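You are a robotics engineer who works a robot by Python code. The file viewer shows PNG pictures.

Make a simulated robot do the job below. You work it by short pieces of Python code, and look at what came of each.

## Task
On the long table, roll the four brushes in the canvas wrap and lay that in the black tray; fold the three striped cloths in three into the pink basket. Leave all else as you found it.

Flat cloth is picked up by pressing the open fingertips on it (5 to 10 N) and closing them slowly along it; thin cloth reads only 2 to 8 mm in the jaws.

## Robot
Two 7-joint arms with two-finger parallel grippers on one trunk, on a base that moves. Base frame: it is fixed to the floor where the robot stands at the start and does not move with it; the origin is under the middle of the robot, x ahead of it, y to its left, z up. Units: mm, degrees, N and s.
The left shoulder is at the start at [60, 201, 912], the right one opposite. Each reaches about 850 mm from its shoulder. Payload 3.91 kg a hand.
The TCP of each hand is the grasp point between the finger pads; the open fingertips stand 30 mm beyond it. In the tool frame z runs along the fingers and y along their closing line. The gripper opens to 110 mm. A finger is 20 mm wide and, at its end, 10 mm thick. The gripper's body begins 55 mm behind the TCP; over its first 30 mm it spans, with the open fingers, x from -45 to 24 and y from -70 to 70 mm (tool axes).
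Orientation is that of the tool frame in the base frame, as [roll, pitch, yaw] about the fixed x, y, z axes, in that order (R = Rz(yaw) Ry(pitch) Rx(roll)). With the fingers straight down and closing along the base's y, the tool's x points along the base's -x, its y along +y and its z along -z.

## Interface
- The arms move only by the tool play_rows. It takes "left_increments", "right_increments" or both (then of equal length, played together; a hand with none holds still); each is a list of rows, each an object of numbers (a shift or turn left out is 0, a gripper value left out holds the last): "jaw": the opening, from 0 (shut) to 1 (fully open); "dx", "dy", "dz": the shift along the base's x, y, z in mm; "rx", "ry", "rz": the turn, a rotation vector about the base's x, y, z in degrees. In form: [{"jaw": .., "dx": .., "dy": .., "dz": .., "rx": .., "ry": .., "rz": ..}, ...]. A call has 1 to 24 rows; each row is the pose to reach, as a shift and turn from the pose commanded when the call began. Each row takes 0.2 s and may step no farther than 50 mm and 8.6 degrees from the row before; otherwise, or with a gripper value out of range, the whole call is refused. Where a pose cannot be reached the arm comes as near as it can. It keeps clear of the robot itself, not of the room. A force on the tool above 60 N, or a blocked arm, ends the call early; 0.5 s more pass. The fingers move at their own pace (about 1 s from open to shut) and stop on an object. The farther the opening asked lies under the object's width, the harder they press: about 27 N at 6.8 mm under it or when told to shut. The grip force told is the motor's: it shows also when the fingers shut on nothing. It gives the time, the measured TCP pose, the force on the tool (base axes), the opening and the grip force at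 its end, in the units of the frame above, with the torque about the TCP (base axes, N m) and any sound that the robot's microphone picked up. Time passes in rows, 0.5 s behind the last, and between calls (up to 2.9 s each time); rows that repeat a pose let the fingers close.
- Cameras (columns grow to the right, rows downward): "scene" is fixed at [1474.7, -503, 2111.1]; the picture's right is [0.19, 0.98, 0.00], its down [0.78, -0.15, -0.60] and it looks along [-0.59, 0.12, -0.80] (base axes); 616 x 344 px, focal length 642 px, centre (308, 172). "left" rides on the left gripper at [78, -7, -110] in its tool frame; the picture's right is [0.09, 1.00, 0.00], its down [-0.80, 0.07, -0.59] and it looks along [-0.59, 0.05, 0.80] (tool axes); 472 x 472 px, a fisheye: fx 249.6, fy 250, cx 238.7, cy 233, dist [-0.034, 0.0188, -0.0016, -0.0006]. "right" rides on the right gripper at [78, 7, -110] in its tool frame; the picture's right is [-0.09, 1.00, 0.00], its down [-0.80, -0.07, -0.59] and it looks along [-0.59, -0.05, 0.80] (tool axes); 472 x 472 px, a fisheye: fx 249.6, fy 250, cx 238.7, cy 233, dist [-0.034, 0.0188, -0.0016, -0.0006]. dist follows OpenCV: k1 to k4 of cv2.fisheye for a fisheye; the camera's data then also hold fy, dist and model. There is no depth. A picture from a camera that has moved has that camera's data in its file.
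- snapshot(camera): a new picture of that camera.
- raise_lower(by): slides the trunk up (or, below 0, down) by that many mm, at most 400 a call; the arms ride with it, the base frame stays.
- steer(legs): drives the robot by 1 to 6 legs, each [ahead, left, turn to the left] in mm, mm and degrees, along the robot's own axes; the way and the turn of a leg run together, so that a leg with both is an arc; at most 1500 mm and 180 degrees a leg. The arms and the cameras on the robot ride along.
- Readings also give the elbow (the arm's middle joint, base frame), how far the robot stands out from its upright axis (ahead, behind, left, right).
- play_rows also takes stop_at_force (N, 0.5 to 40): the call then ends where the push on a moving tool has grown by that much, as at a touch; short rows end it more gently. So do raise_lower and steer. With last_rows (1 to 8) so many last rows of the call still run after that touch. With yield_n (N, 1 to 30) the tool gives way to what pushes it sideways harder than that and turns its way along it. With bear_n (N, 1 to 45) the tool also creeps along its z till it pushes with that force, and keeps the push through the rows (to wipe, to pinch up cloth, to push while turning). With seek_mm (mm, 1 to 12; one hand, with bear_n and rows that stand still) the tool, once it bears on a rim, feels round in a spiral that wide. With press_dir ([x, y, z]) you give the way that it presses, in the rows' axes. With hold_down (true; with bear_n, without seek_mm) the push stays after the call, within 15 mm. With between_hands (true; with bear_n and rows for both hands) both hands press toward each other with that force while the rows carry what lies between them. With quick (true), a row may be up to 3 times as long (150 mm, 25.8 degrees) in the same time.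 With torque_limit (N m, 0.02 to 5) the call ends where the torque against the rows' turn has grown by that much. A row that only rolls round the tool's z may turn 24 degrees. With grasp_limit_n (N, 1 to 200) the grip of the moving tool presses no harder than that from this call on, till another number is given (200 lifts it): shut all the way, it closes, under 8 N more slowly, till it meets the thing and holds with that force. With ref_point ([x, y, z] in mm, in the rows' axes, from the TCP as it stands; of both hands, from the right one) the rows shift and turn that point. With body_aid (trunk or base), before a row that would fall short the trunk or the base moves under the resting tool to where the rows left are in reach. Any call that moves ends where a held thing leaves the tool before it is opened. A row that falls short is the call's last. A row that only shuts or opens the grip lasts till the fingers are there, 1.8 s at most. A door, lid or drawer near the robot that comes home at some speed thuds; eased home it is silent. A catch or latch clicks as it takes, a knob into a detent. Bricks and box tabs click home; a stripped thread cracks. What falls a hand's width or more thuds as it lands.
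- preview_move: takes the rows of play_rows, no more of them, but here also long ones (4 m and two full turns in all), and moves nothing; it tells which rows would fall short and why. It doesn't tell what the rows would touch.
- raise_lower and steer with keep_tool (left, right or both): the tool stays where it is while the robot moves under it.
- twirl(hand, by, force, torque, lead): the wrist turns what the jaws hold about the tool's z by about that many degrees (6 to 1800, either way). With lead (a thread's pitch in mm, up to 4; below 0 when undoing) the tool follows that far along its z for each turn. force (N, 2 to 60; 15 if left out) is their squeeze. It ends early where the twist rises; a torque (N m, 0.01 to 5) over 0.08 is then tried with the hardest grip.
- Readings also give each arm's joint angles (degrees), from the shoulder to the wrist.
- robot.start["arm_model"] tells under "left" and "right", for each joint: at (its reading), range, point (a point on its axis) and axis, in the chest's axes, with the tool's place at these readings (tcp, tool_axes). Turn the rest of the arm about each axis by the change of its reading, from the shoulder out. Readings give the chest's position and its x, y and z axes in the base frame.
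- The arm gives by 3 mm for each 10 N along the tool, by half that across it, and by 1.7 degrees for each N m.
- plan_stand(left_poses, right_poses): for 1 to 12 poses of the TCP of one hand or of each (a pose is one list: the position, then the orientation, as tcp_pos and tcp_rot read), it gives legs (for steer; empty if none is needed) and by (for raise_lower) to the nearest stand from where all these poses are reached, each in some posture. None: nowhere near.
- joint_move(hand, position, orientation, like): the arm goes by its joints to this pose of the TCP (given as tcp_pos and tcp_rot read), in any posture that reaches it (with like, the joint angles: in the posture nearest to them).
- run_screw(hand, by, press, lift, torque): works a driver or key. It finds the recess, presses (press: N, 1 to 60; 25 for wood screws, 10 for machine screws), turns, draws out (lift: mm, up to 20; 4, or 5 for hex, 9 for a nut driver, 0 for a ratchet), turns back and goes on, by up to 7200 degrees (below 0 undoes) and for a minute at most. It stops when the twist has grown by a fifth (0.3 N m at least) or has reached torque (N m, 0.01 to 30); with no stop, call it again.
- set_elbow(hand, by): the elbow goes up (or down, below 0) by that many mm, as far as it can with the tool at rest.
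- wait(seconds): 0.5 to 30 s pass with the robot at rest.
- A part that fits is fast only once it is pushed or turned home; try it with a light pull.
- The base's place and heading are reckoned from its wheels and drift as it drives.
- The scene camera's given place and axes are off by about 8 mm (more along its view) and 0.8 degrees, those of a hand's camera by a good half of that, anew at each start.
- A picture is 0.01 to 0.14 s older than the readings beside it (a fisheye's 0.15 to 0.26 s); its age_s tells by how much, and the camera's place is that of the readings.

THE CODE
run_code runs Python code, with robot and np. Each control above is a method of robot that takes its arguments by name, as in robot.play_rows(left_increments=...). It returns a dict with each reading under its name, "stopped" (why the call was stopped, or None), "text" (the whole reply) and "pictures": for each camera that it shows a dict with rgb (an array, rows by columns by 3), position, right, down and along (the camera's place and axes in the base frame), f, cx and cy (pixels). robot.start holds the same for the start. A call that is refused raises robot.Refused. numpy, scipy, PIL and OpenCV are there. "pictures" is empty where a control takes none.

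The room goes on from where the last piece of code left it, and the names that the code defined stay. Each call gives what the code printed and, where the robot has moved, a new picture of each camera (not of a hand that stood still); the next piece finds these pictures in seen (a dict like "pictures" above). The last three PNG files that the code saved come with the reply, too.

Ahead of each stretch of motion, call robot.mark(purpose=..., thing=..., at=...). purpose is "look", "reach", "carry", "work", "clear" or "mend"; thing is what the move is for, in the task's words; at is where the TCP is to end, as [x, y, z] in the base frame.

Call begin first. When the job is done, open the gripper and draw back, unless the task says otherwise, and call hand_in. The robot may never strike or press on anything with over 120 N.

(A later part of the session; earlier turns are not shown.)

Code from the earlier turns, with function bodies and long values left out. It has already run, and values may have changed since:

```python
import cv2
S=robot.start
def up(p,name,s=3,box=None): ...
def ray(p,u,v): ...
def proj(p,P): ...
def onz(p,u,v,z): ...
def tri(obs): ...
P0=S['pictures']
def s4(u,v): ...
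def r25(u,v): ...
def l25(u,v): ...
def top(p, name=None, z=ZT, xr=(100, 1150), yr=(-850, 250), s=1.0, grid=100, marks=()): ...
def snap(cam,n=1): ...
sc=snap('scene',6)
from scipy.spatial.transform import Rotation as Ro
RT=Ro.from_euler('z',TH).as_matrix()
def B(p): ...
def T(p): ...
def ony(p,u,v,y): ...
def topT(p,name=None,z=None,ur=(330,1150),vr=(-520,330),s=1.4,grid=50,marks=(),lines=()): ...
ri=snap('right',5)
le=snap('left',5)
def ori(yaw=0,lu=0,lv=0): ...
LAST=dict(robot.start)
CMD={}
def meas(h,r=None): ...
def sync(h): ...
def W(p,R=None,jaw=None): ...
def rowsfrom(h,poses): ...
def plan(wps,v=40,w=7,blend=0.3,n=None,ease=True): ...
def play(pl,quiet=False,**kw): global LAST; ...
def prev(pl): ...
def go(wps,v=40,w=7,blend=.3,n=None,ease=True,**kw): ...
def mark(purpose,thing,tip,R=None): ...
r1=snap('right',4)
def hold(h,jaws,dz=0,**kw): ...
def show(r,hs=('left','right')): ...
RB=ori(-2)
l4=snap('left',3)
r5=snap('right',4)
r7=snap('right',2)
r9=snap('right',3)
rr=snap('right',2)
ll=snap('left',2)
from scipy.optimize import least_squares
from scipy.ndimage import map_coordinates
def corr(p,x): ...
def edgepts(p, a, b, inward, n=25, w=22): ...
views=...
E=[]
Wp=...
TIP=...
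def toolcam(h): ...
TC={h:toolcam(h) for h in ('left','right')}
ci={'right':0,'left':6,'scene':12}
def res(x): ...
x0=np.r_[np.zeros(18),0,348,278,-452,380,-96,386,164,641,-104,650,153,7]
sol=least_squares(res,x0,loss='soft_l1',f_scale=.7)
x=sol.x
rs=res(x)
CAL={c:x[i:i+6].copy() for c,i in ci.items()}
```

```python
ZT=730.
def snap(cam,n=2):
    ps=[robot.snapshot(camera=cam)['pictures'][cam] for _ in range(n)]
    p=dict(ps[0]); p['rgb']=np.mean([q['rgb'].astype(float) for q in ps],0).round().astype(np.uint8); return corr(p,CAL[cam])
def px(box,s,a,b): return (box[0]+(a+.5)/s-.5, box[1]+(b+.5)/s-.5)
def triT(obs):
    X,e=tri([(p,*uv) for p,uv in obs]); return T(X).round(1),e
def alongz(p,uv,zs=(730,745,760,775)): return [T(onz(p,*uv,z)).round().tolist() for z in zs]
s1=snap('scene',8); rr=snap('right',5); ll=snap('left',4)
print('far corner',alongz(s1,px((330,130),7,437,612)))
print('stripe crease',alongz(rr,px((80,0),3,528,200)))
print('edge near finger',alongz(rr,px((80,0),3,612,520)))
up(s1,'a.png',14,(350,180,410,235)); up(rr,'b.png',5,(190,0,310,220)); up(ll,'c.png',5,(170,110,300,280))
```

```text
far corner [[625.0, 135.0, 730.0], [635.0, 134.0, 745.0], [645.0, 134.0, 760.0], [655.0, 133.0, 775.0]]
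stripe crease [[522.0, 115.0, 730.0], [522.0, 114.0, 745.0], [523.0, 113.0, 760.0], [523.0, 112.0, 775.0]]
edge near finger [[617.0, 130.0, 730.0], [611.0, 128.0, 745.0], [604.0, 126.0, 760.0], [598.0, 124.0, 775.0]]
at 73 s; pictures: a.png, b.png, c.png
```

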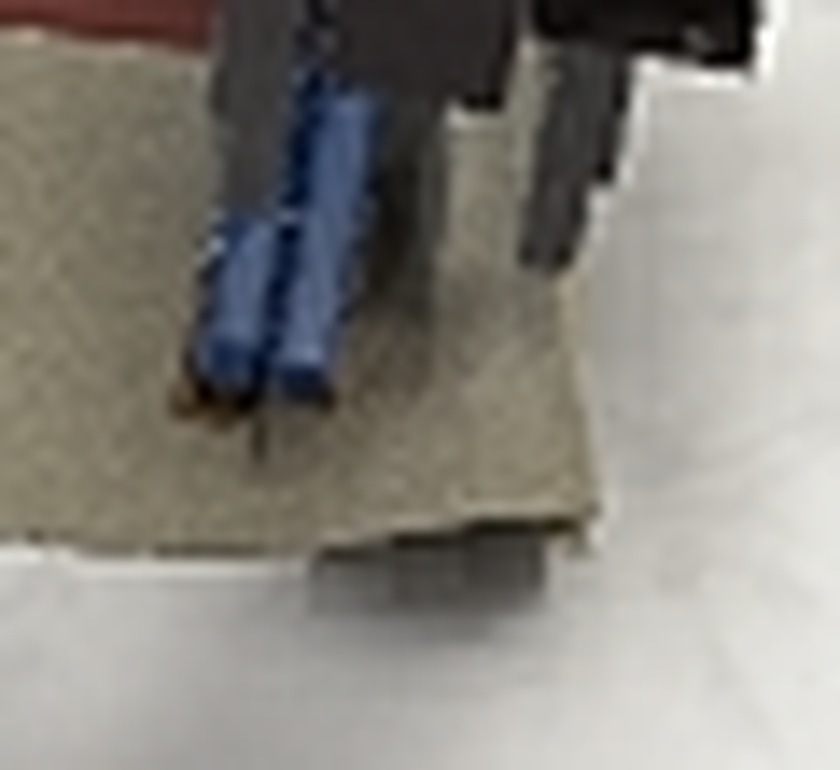

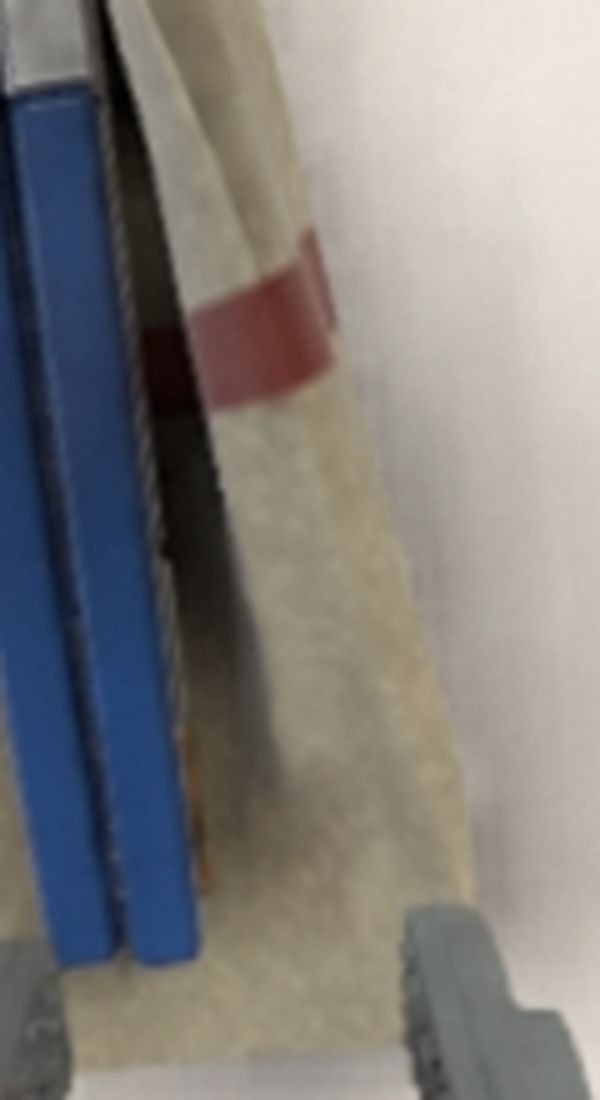

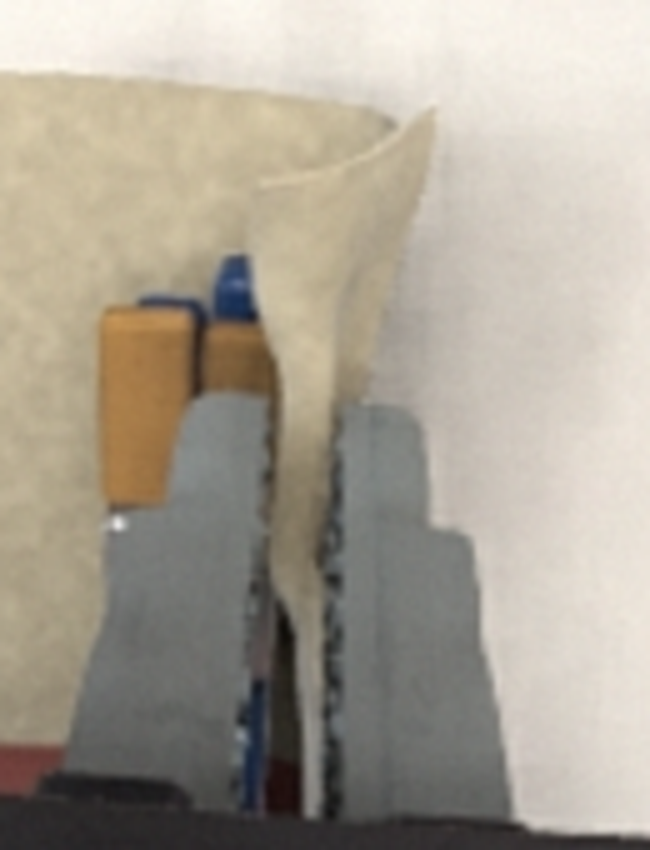

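```python
sync('left');sync('right')
pl=plan({'right':[W([604,135,800],ori(-2,0,8),30),W([605,175,790],ori(-2,0,25),24),W([605,180,770],ori(-2,0,35))],
         'left':[W([430,90,766],ori(-5,0,-3)),W([430,89,768],ori(-12,0,-16)),W([430,87,769],ori(-16,0,-28))]},v=20,w=5)
prev(pl)
```

```text
preview 10 rows: left hand would fall short: row 5 (row 5: the arm would meet the other arm; short by 2.0 mm and 3.0 degrees; another posture of the arm reaches the last pose; with body_aid the robot looks for a place from which the rows are in reach)
right hand would fall short: row 4, 5, 7, 8, 9, 10 (row 4: the arm would meet the other arm; short by 12.0 mm and 4.0 degrees; no clear posture reaches the last pose from here; it does with the base 212.0 mm ahead and 212.0 to the left and the trunk moved by -150.0; with body_aid the robot looks for a place from which the rows are in reach)
at 73 s; pictures: scene
```

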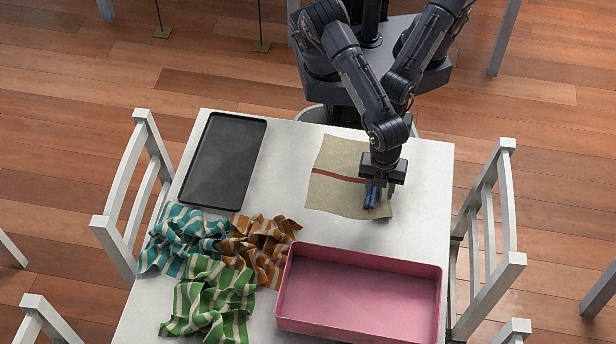

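```python
pl=plan({'right':[W([598,94,796],RB,70),W([592,96,800],RB,88)],
         'left':[W([430,89,767],ori(-11,0,-6)),W([430,87,769],ori(-20,0,-14))]},v=20,w=4)
r=prev(pl)
if 'every row' in r['text']:
    r=play(pl)
    s1=snap('scene',6); rr=snap('right',4); ll=snap('left',3)
    up(s1,'a.png',10,(340,170,420,235)); up(rr,'b.png',4,(150,0,330,240)); up(ll,'c.png',3,(120,80,330,280))
```

```text
preview 8 rows: every row is in reach
L tip [429.9  86.4 769.1] lean [  0.1 -14.2] F [ 1.   0.1 -0.5] gap 7.7 g 12.0 j [-46, 54, -4, 83, -27, 66, 18]
R tip [592.   96.  799.9] lean [ 0.1 -0.1] F [0.2 0.7 0.2] gap 86.4 g 0.1 j [-14, 49, -3, 66, -18, 70, 42]
at 75 s; pictures: scene, right, left, a.png, b.png, c.png
```

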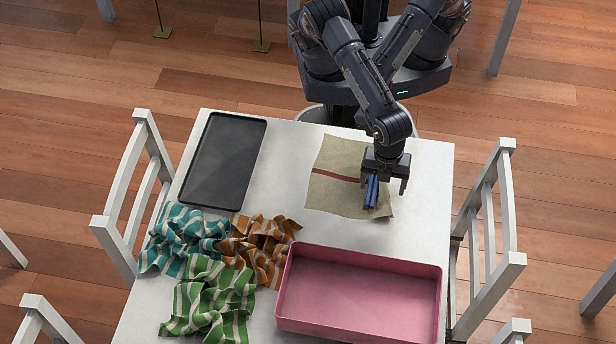

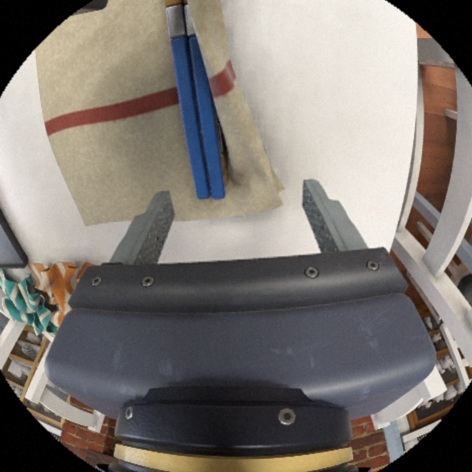

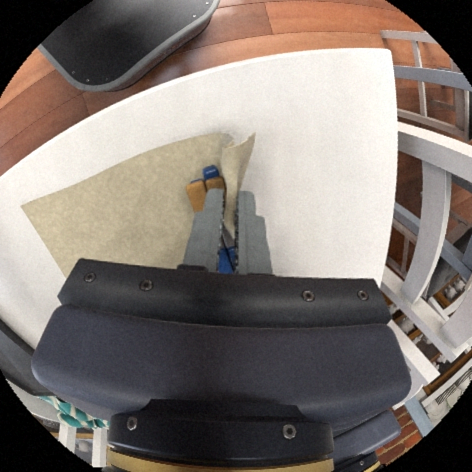

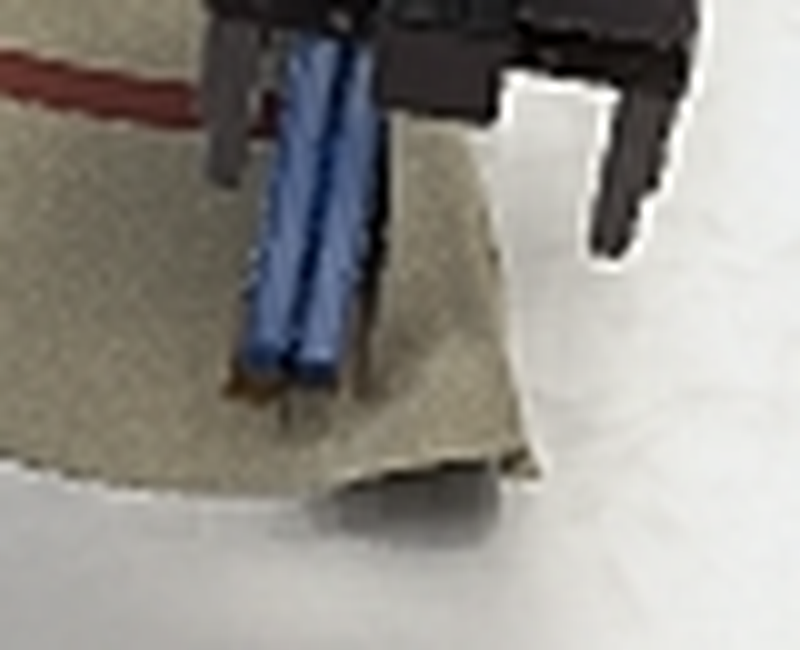

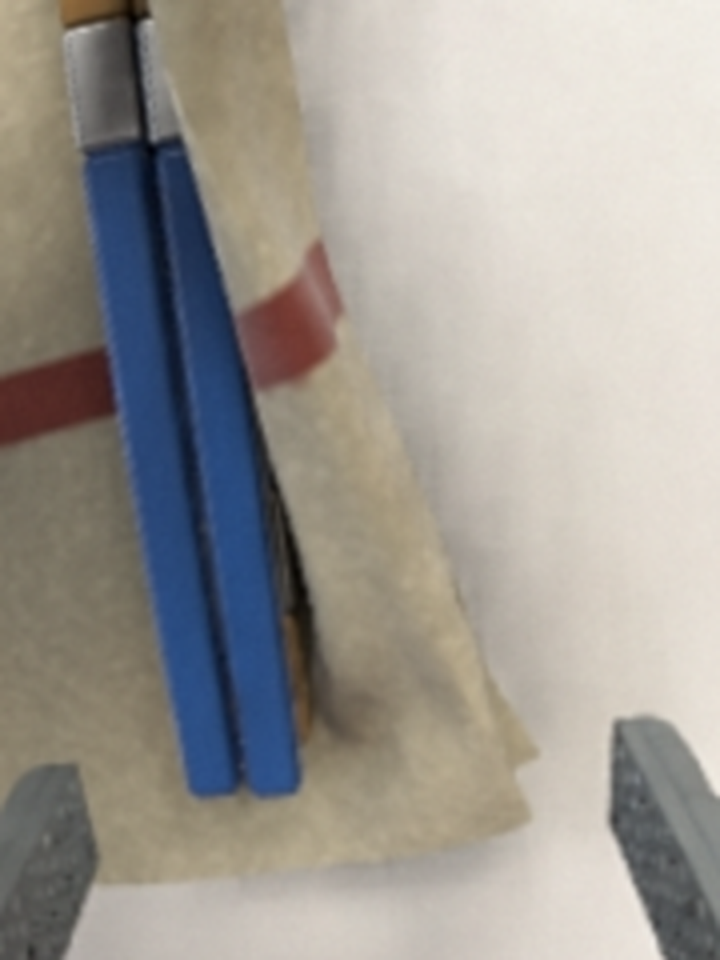

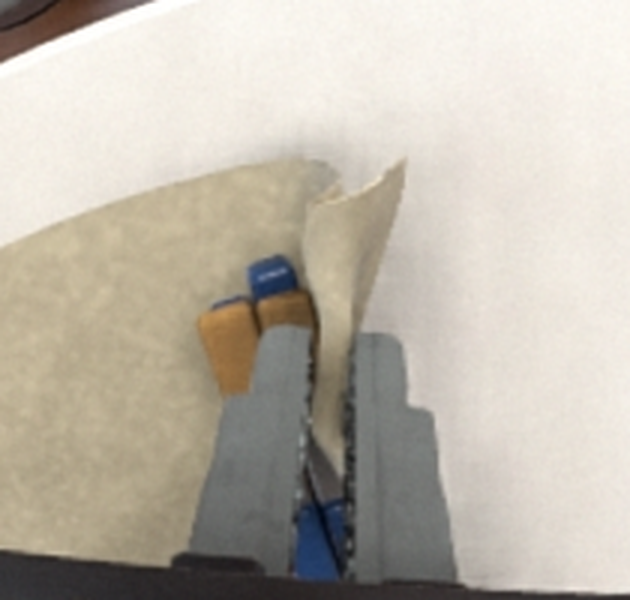

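```python
A=lambda a,b:(s1,px((340,170),10,a,b)); Bq=lambda a,b:(rr,px((150,0),4,a,b))
print('crease',triT([A(525,452),Bq(528,822)]))
print('corner',triT([A(543,476),Bq(540,757)]))
print('brush top ends',triT([A(318,362),Bq(273,794)]),triT([A(264,357),Bq(213,794)]))
print('edge at stripe',alongz(rr,Bq(332,275)[1]))
for u,v,z in [(585,74,756)]: print(alongz(rr,Bq(185,150)[1],(756,)),alongz(rr,Bq(85,152)[1],(756,)),alongz(rr,Bq(298,785)[1],(756,)),alongz(rr,Bq(188,785)[1],(756,)))
```

```text
crease (array([632.5, 132.6, 751.6]), [0.7, 0.7])
corner (array([626. , 138.8, 732.6]), [0.8, 0.8])
brush top ends (array([617. ,  77.5, 754.9]), [0.7, 0.7]) (array([616.5,  63.9, 752.5]), [0.6, 0.6])
edge at stripe [[510.0, 103.0, 730.0], [511.0, 103.0, 745.0], [511.0, 103.0, 760.0], [512.0, 104.0, 775.0]]
[[482.0, 81.0, 756.0]] [[478.0, 63.0, 756.0]] [[615.0, 83.0, 756.0]] [[612.0, 59.0, 756.0]]
at 75 s; pictures: none, as the robot has not moved
```

```python
mark('work','canvas wrap',[432,45,740])
sync('left')
seq=[([430,87,767],ori(-14,0,-9),None),([430,86,763],ori(-7,0,-4),None),([431,85,760],RB,None),([431,83.5,758.5],RB,None),([431,83,758.3],RB,18),([431,81,758.3],RB,18),([431,77,758.3],RB,18),([431,72,758.3],RB,18),([431,67,758.3],RB,18),([431,62,758.3],RB,18),([431,57,758.3],RB,18)]
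r=play({'left':[(np.array(p,float),R,j) for p,R,j in seq]})
s1=snap('scene',6); rr=snap('right',4); ll=snap('left',3)
up(s1,'a.png',8,(340,170,420,235)); up(rr,'b.png',3,(130,0,330,240)); up(ll,'c.png',4,(150,90,330,280))
```

```text
L tip [431.2  56.9 757.7] lean [-0.  -0.1] F [-0.1  0.2 -0.2] gap 17.6 g 0.0 j [-42, 53, -2, 85, -16, 56, 29]
R tip [592.1  96.  799.9] lean [ 0.1 -0.1] F [0.  0.4 0.2] gap 86.4 g 0.3 j [-14, 49, -3, 66, -18, 70, 42]
at 78 s; pictures: scene, left, a.png, b.png, c.png
```

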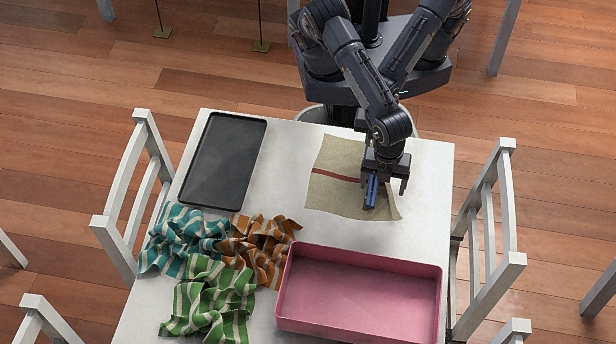

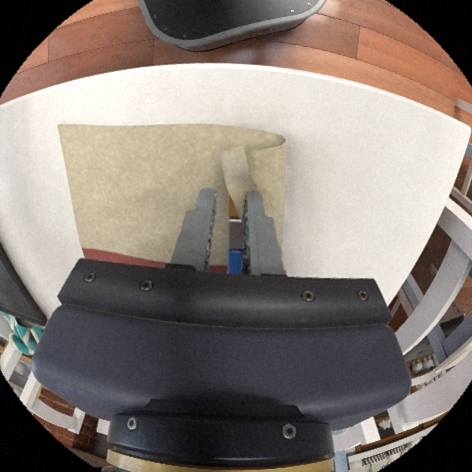

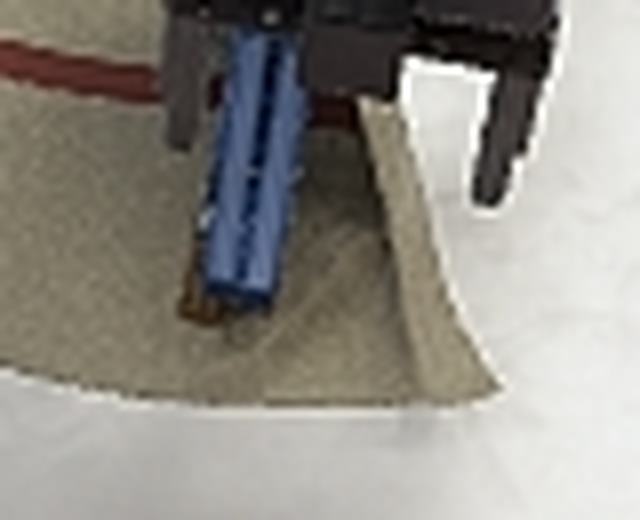

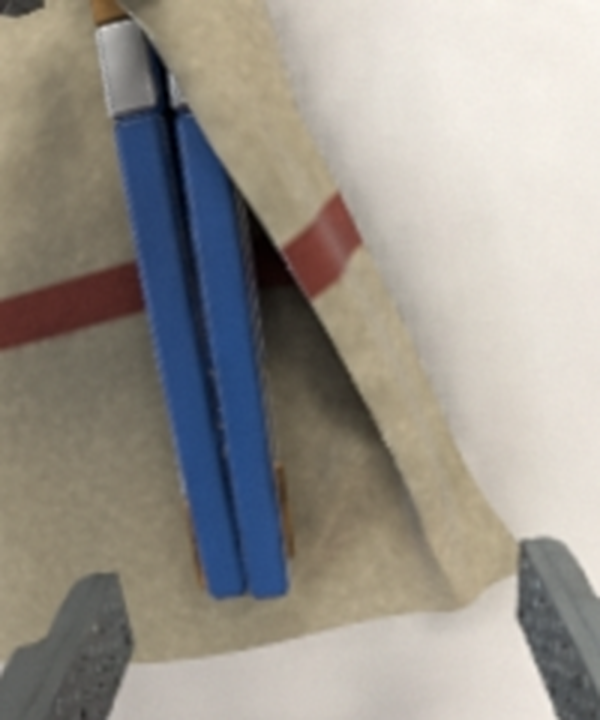

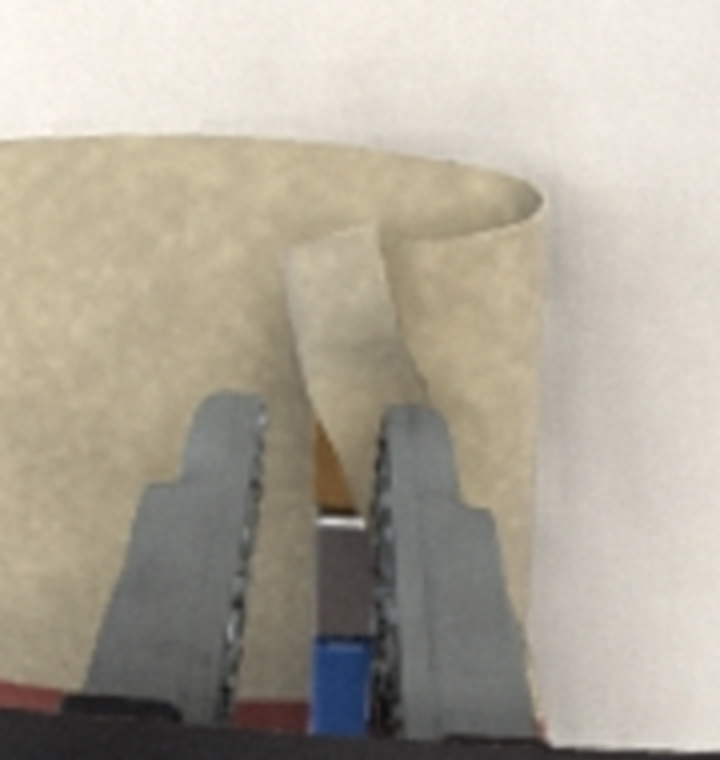

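```python
topT(rr,'a.png',z=754,ur=(430,660),vr=(10,180),s=4,grid=10)
topT(ll,'b.png',z=754,ur=(365,490),vr=(10,140),s=5,grid=10)
A=lambda a,b:(s1,px((340,170),8,a,b)); Bq=lambda a,b:(rr,px((130,0),3,a,b))
print('corner',triT([A(503,388),Bq(520,570)]),'ridge end',triT([A(430,402),Bq(462,607)]))
```

```text
corner (array([626.9, 158.4, 735.3]), [2.9, 2.9]) ridge end (array([637.6, 137.4, 737.4]), [1.4, 1.4])
at 78 s; pictures: a.png, b.png
```

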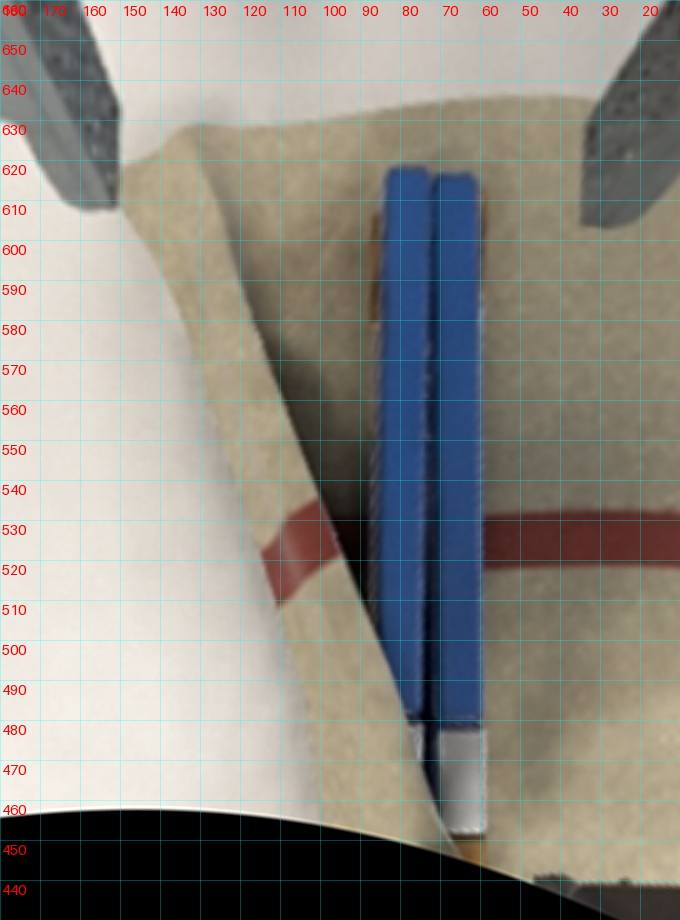

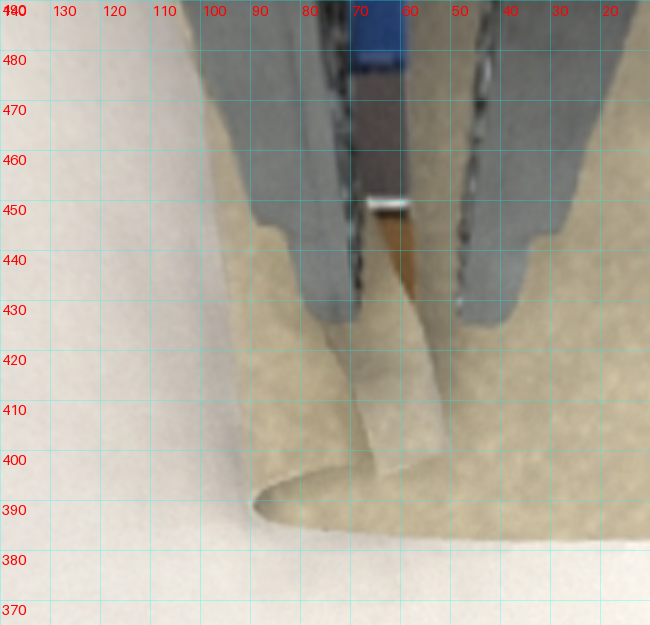

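```python
mark('reach','canvas wrap',[528,72,737])
RL=ori(0,-30,0)
pl=plan({'left':[W([431,57,760],ori(-1,-15,0)),W([431,57,761.5],RL),W([431,57,761.5],RL),W([431,57,761.5],RL)],
         'right':[W([585,95,802],ori(),80),W([560,93,803]),W([530,92,798]),W([528,91,775])]},v=18,w=5)
r=prev(pl)
if 'every row' in r['text']:
    r=play(pl)
    rr=snap('right',4); ll=snap('left',3)
    up(rr,'b.png',3,(110,20,370,280)); up(ll,'c.png',4,(140,90,340,280))
```

```text
preview 11 rows: every row is in reach
L tip [431.1  57.1 761.9] lean [-30.1  -0. ] F [0.9 0.2 1. ] gap 17.6 g 0.0 j [-67, 47, -26, 112, -33, 14, 56]
R tip [527.5  90.7 774.3] lean [-0.2 -0.3] F [0.2 0.1 0.1] gap 79.7 g 0.0 j [-17, 43, -4, 84, -20, 59, 47]
at 81 s; pictures: scene, right, left, b.png, c.png
```

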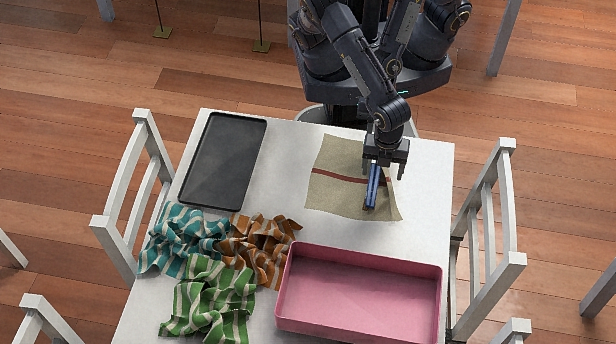

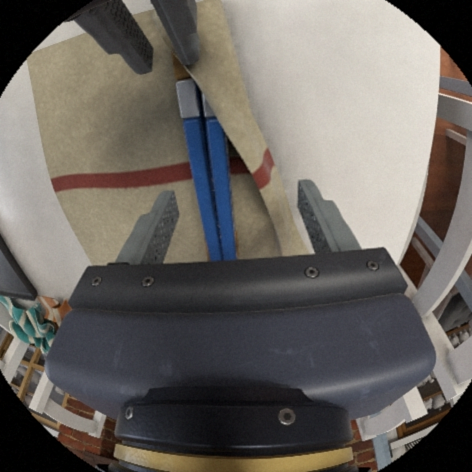

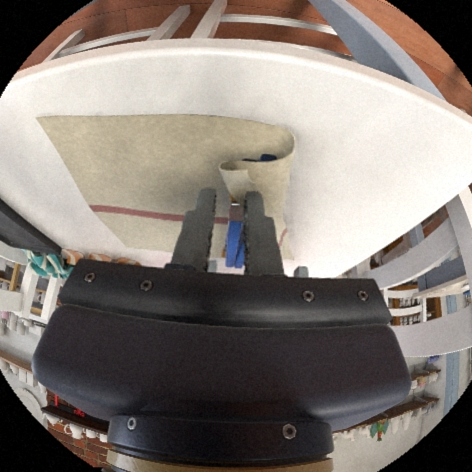

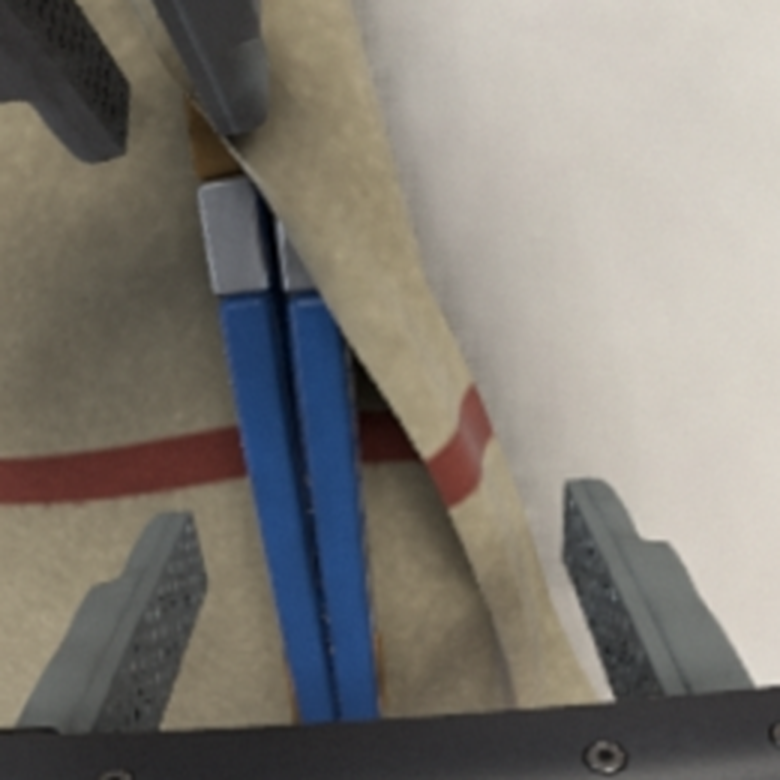

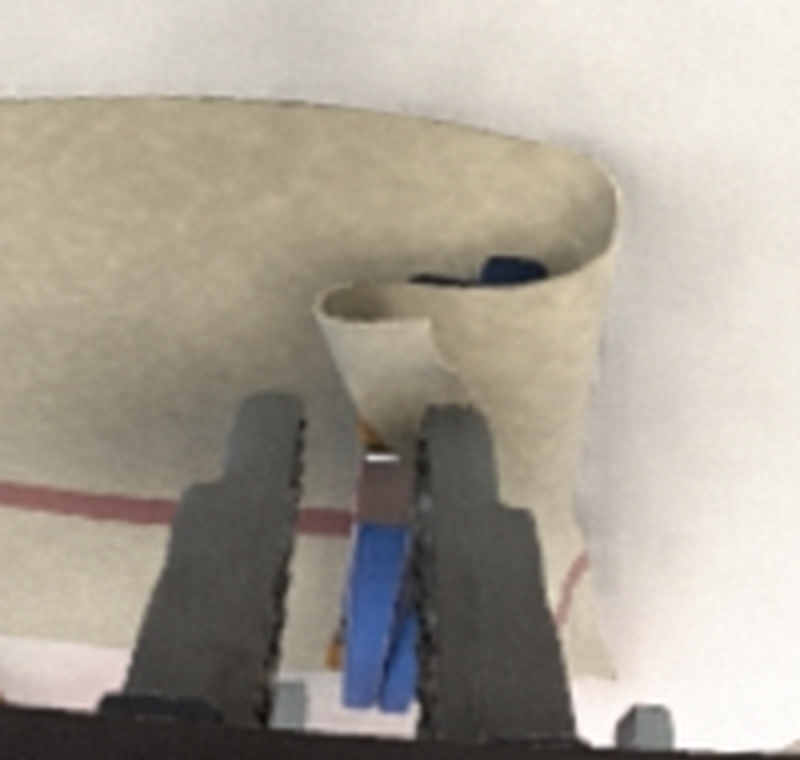

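```python
sync('right'); R=ori()
seq=[([528,92,765],82),([528,93,750],84),([528,93,739],84),([528,93,736],84),([528,90,736],74),([528,86,736.5],64),([528,82,737],54),([528,78,737.5],44),([528,75,737.5],34),([528,73,737.5],15),([528,72.5,737.5],15)]
r=play({'right':[(np.array(p,float),R,j) for p,j in seq]},grasp_limit_n=15)
s1=snap('scene',4); rr=snap('right',3); ll=snap('left',3)
up(s1,'a.png',8,(340,160,420,235)); up(rr,'b.png',3,(110,20,370,280)); up(ll,'c.png',4,(140,90,340,280))
```

```text
L tip [431.1  57.3 761.7] lean [-30.1  -0. ] F [0.8 0.1 0.9] gap 17.6 g 0.1 j [-67, 47, -26, 112, -33, 14, 56]
R tip [528.   72.6 738.3] lean [0.4 0.2] F [-0.4  0.8  0.3] gap 43.5 g 0.2 j [-14, 45, -3, 88, -22, 54, 46]
at 88 s; pictures: scene, right, a.png, b.png, c.png
```

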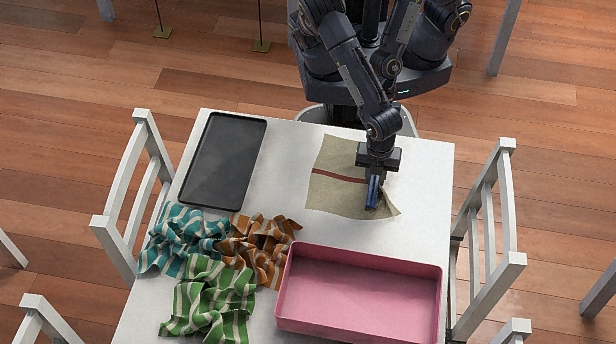

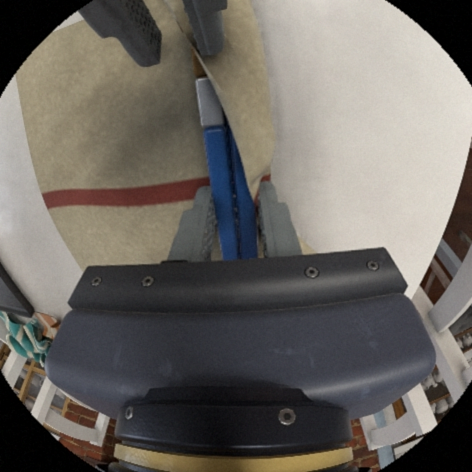

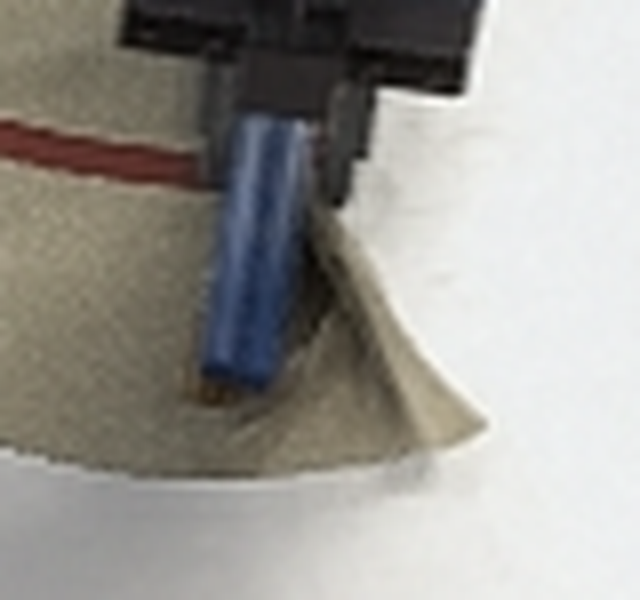

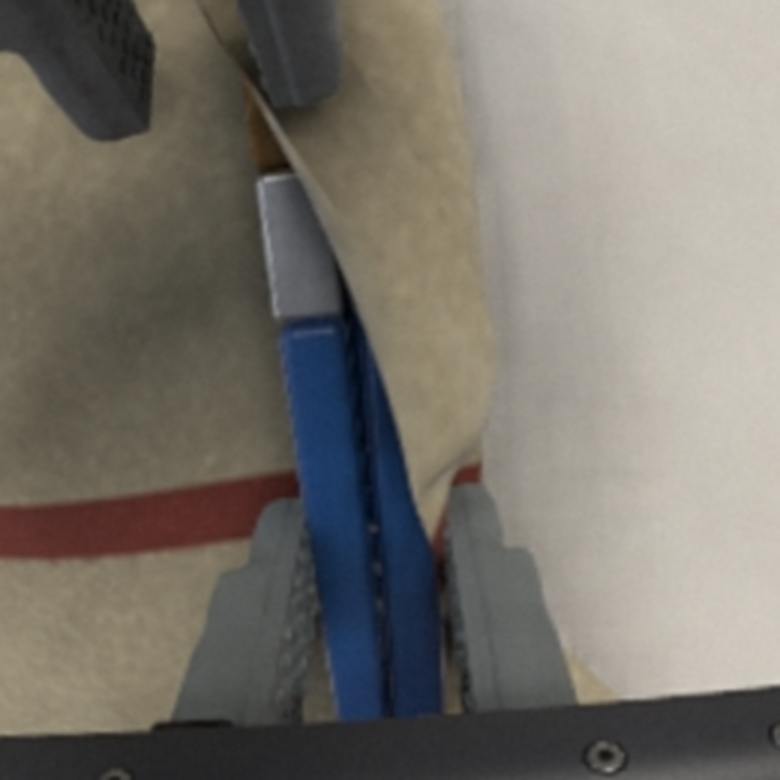

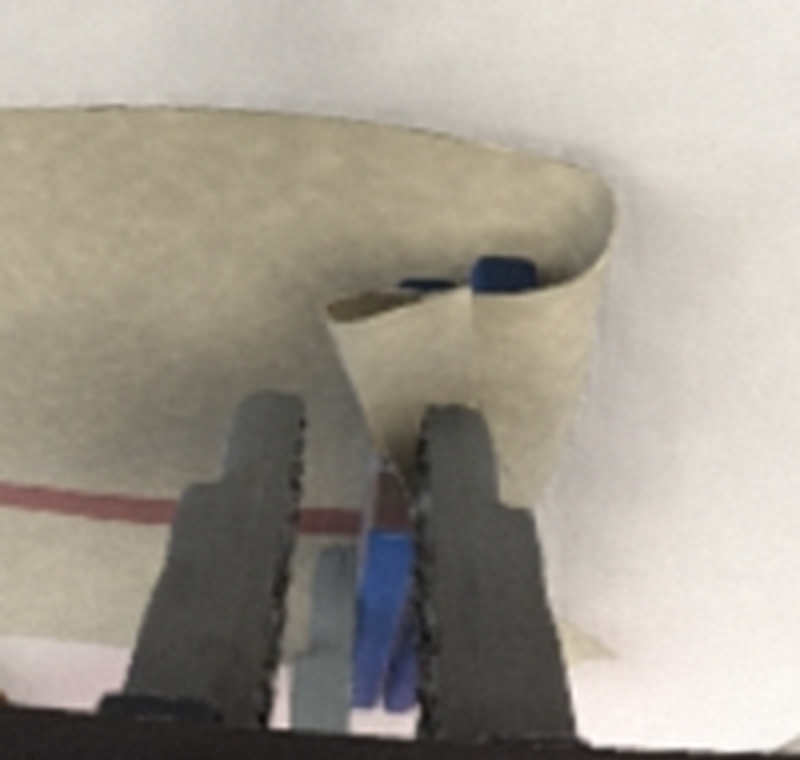

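```python
mark('mend','canvas wrap',[530,74,775])
R=ori()
seqR=[([528,74,738],50),([528,80,739],62),([528,85,742],70),([528,86,752],70),([528,85,768],70),([528,82,782],60),([527,78,790],50),([526,74,792],42),([525,73,792],42),([525,73,792],42)]
seqL=[([431,57,763],None),([431,59,768],None),([431,63,778],None),([428,70,792],None),([424,82,803],None),([420,98,810],None),([416,114,812],None),([412,130,810],None),([410,142,805],None),([410,148,800],None)]
r=play({'right':[(np.array(p,float),R,j) for p,j in seqR],'left':[(np.array(p,float),ori(0,-30+1.5*i,0),j) for i,(p,j) in enumerate(seqL)]},grasp_limit_n=200)
s1=snap('scene',4); rr=snap('right',3); ll=snap('left',3)
up(s1,'a.png',6,(300,130,430,235)); topT(rr,'b.png',z=754,ur=(390,620),vr=(0,200),s=3.5,grid=10); up(ll,'c.png',3,(40,80,300,290))
```

```text
L tip [410.1 148.8 799.9] lean [-16.4   0.2] F [0.5 0.2 0.2] gap 17.6 g 0.1 j [-43, 33, -11, 108, -24, 36, 29]
R tip [524.6  73.3 792.6] lean [0.3 0.3] F [-0.5  0.5 -0.1] gap 41.9 g 0.0 j [-16, 39, -3, 86, -20, 62, 46]
at 91 s; pictures: scene, right, left, a.png, b.png, c.png
```

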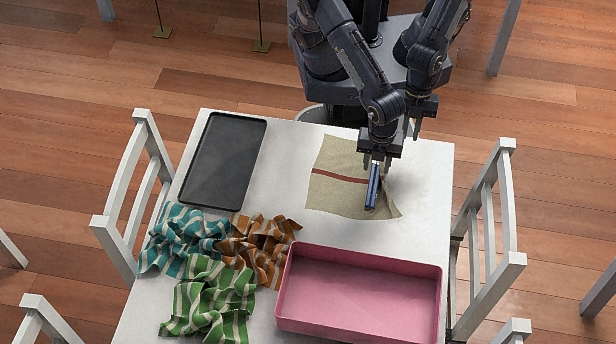

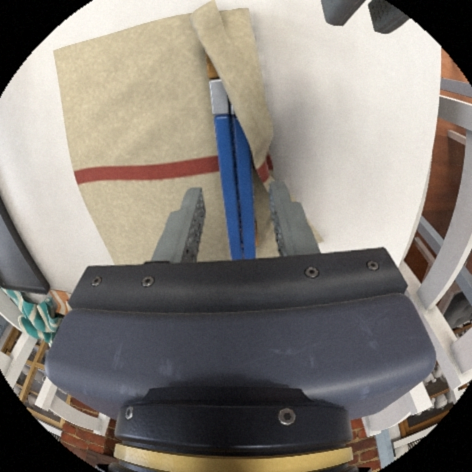

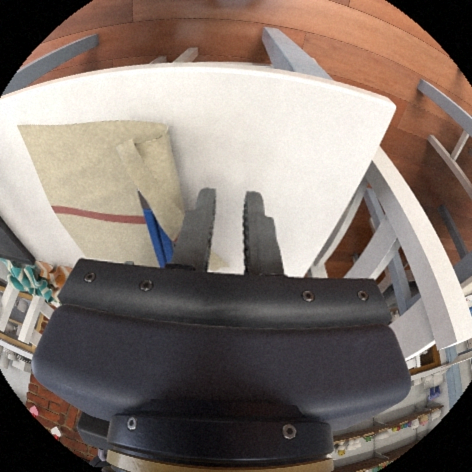

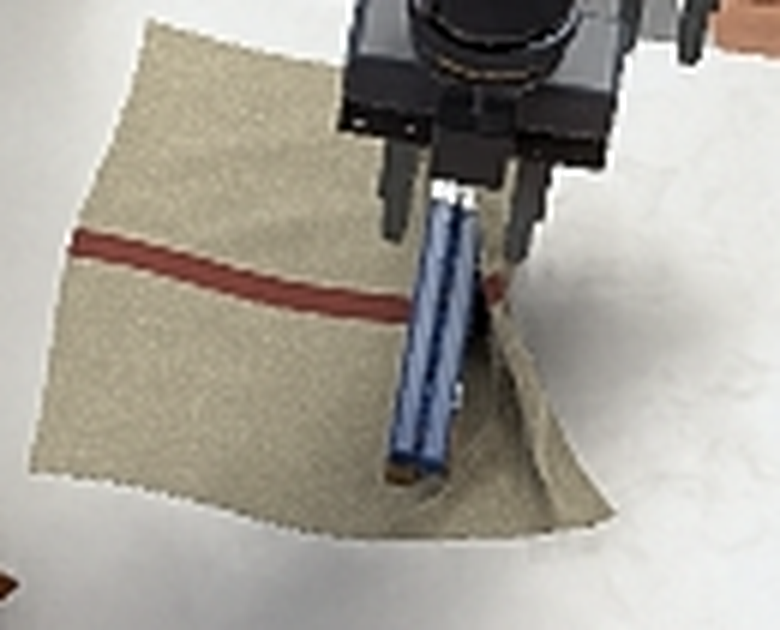

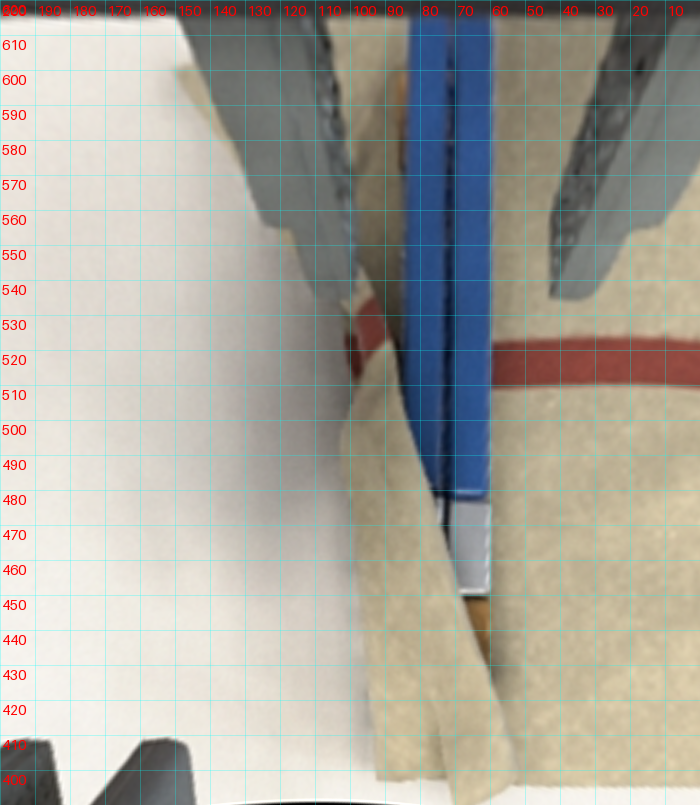

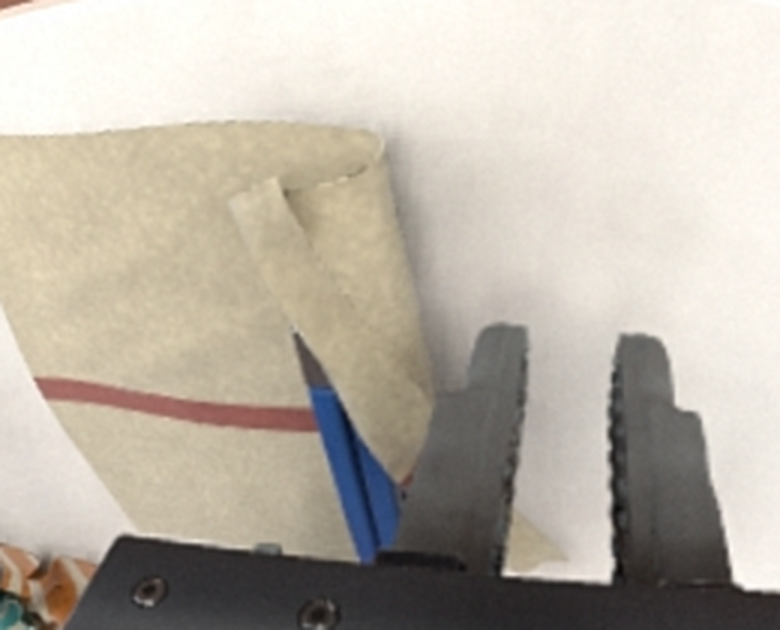

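```python
s1=snap('scene',8)
A=lambda a,b:(s1,px((300,130),6,a,b))
print('corner',triT([A(618,515),(ll,px((40,80),3,569,561))]), alongz(s1,A(618,515)[1],(731,740)))
print('ridge end',alongz(s1,A(556,528)[1],(731,740)))
topT(s1,'a.png',z=733,ur=(480,680),vr=(20,200),s=4,grid=10)
for yaw in (-90,90):
    Rp=ori(yaw,0,0)
    pl=plan({'right':[W([600,138,790],Rp,30),W([600,138,731],Rp),W([602,115,790],ori(yaw,0,-20)),W([602,60,785],ori(yaw,0,-50)),W([602,38,758],ori(yaw,0,-65))]})
    prev(pl)
```

```text
corner (array([617. , 160.9, 733.7]), [0.1, 0.1]) [[615.0, 161.0, 731.0], [621.0, 161.0, 740.0]]
ridge end [[627.0, 136.0, 731.0], [633.0, 135.0, 740.0]]
preview 26 rows: every row is in reach
preview 26 rows: every row is in reach
at 91 s; pictures: scene, a.png
```

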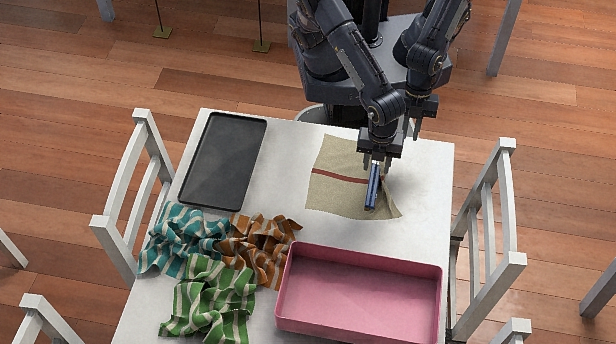

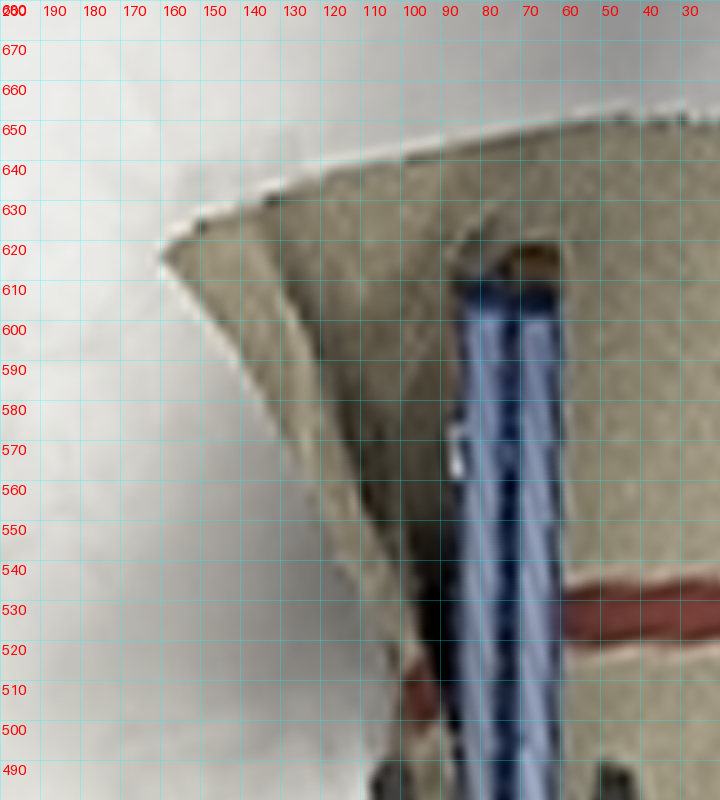

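```python
mark('reach','canvas wrap',[603,141,731])
Rp=ori(-58)
pl=plan({'right':[W([565,105,795],ori(-30),28),W([603,141,775],Rp),W([603,141,745],Rp)],'left':[W([405,160,805],ori(0,-15,0)),W([400,170,810]),W([400,170,810])]},v=25,w=7)
r=prev(pl)
if 'every row' in r['text']:
    r=play(pl); rr=snap('right',3)
    topT(rr,'b.png',z=732,ur=(500,660),vr=(50,210),s=4,grid=10,marks=[(603,141)]); up(rr,'a.png',3,(110,40,370,280))
```

```text
preview 12 rows: every row is in reach
L tip [400.  171.  809.9] lean [-15.2  -0.2] F [0.5 0.2 0.4] gap 17.6 g 0.2 j [-41, 30, -11, 109, -23, 39, 26]
R tip [602.6 141.9 745.7] lean [0.3 0.2] F [0.1 0.9 0.3] gap 28.8 g 0.1 j [-20, 60, -15, 58, -8, 67, 95]
at 94 s; pictures: scene, right, left, b.png, a.png
```

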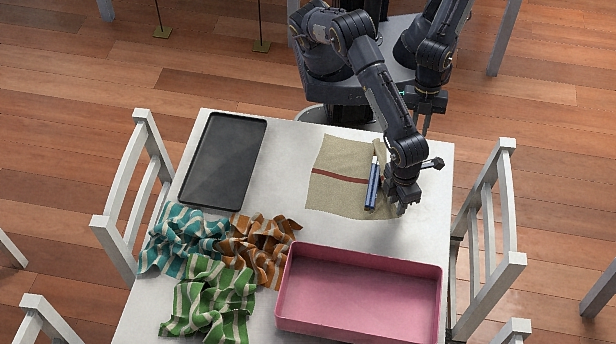

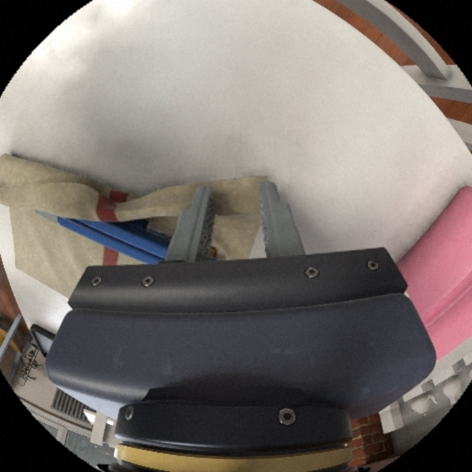

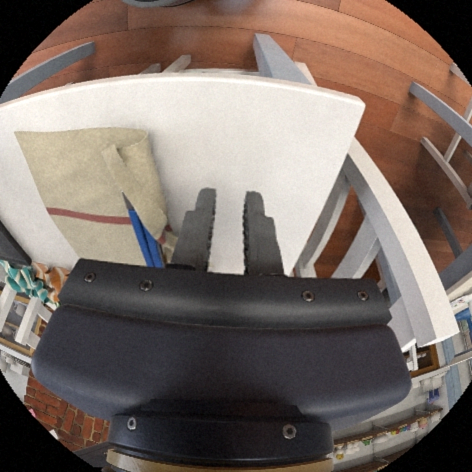

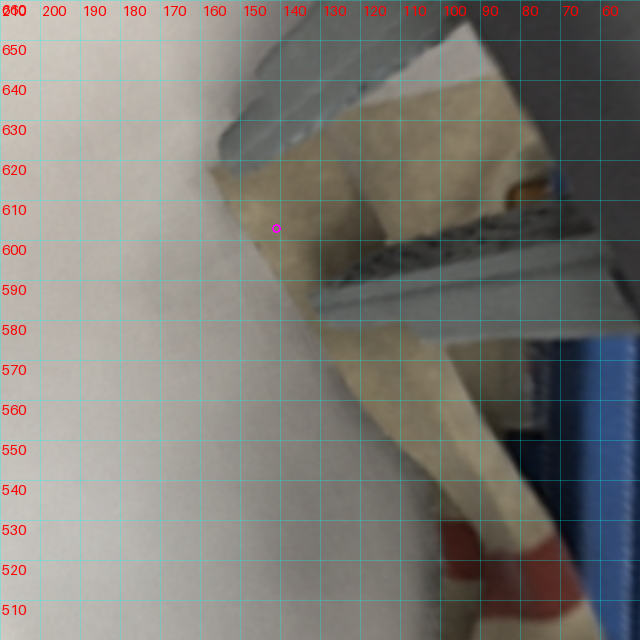

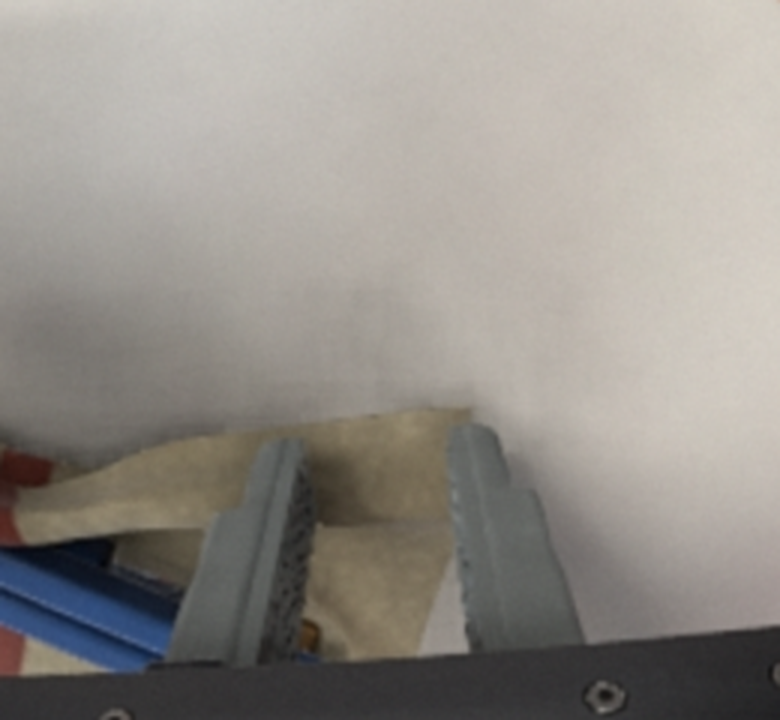

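```python
def pinch(spec,zt=731.,press=2.4,g0=None,verbose=True):
    "spec: {hand:(u,v,R)}; presses and closes slowly about the centre"
    for h in spec: sync(h)
    pl={}
    for h,(u,v,R) in spec.items():
        g=LAST[h+'_finger_gap']; z0=CMD[h][0][2]
        zs=[z0+(zt+2-z0)*f for f in (.55,1)]+[zt-.8,zt-press]
        js=list(np.linspace(g,13,max(3,int(round((g-13)/4.5))+1))[1:])+[0,0]
        pl[h]=[(np.array([u,v,z]),R,None) for z in zs]+[(np.array([u,v,zt-press-.02*(i+1)]),R,j) for i,j in enumerate(js)]
    n=max(len(p) for p in pl.values())
    for h in pl:
        while len(pl[h])<n: pl[h].append(pl[h][-1])
    return play(pl)
t0=LAST['t']
r=pinch({'right':(601,136.5,Rp)}); print(r['t']-t0)
rr=snap('right',3); up(rr,'a.png',3,(110,100,370,280))
```

```text
L tip [399.9 170.9 810. ] lean [-15.2  -0.2] F [0.5 0.1 0.4] gap 17.6 g 0.1 j [-41, 30, -11, 109, -23, 39, 26]
R tip [601.8 136.5 731.3] lean [-0.  -0.1] F [-0.4  1.   6.5] gap 5.4 g 5.2 j [-20, 61, -15, 60, -8, 64, 94]
7.200000000000003
at 101 s; pictures: scene, right, a.png
```

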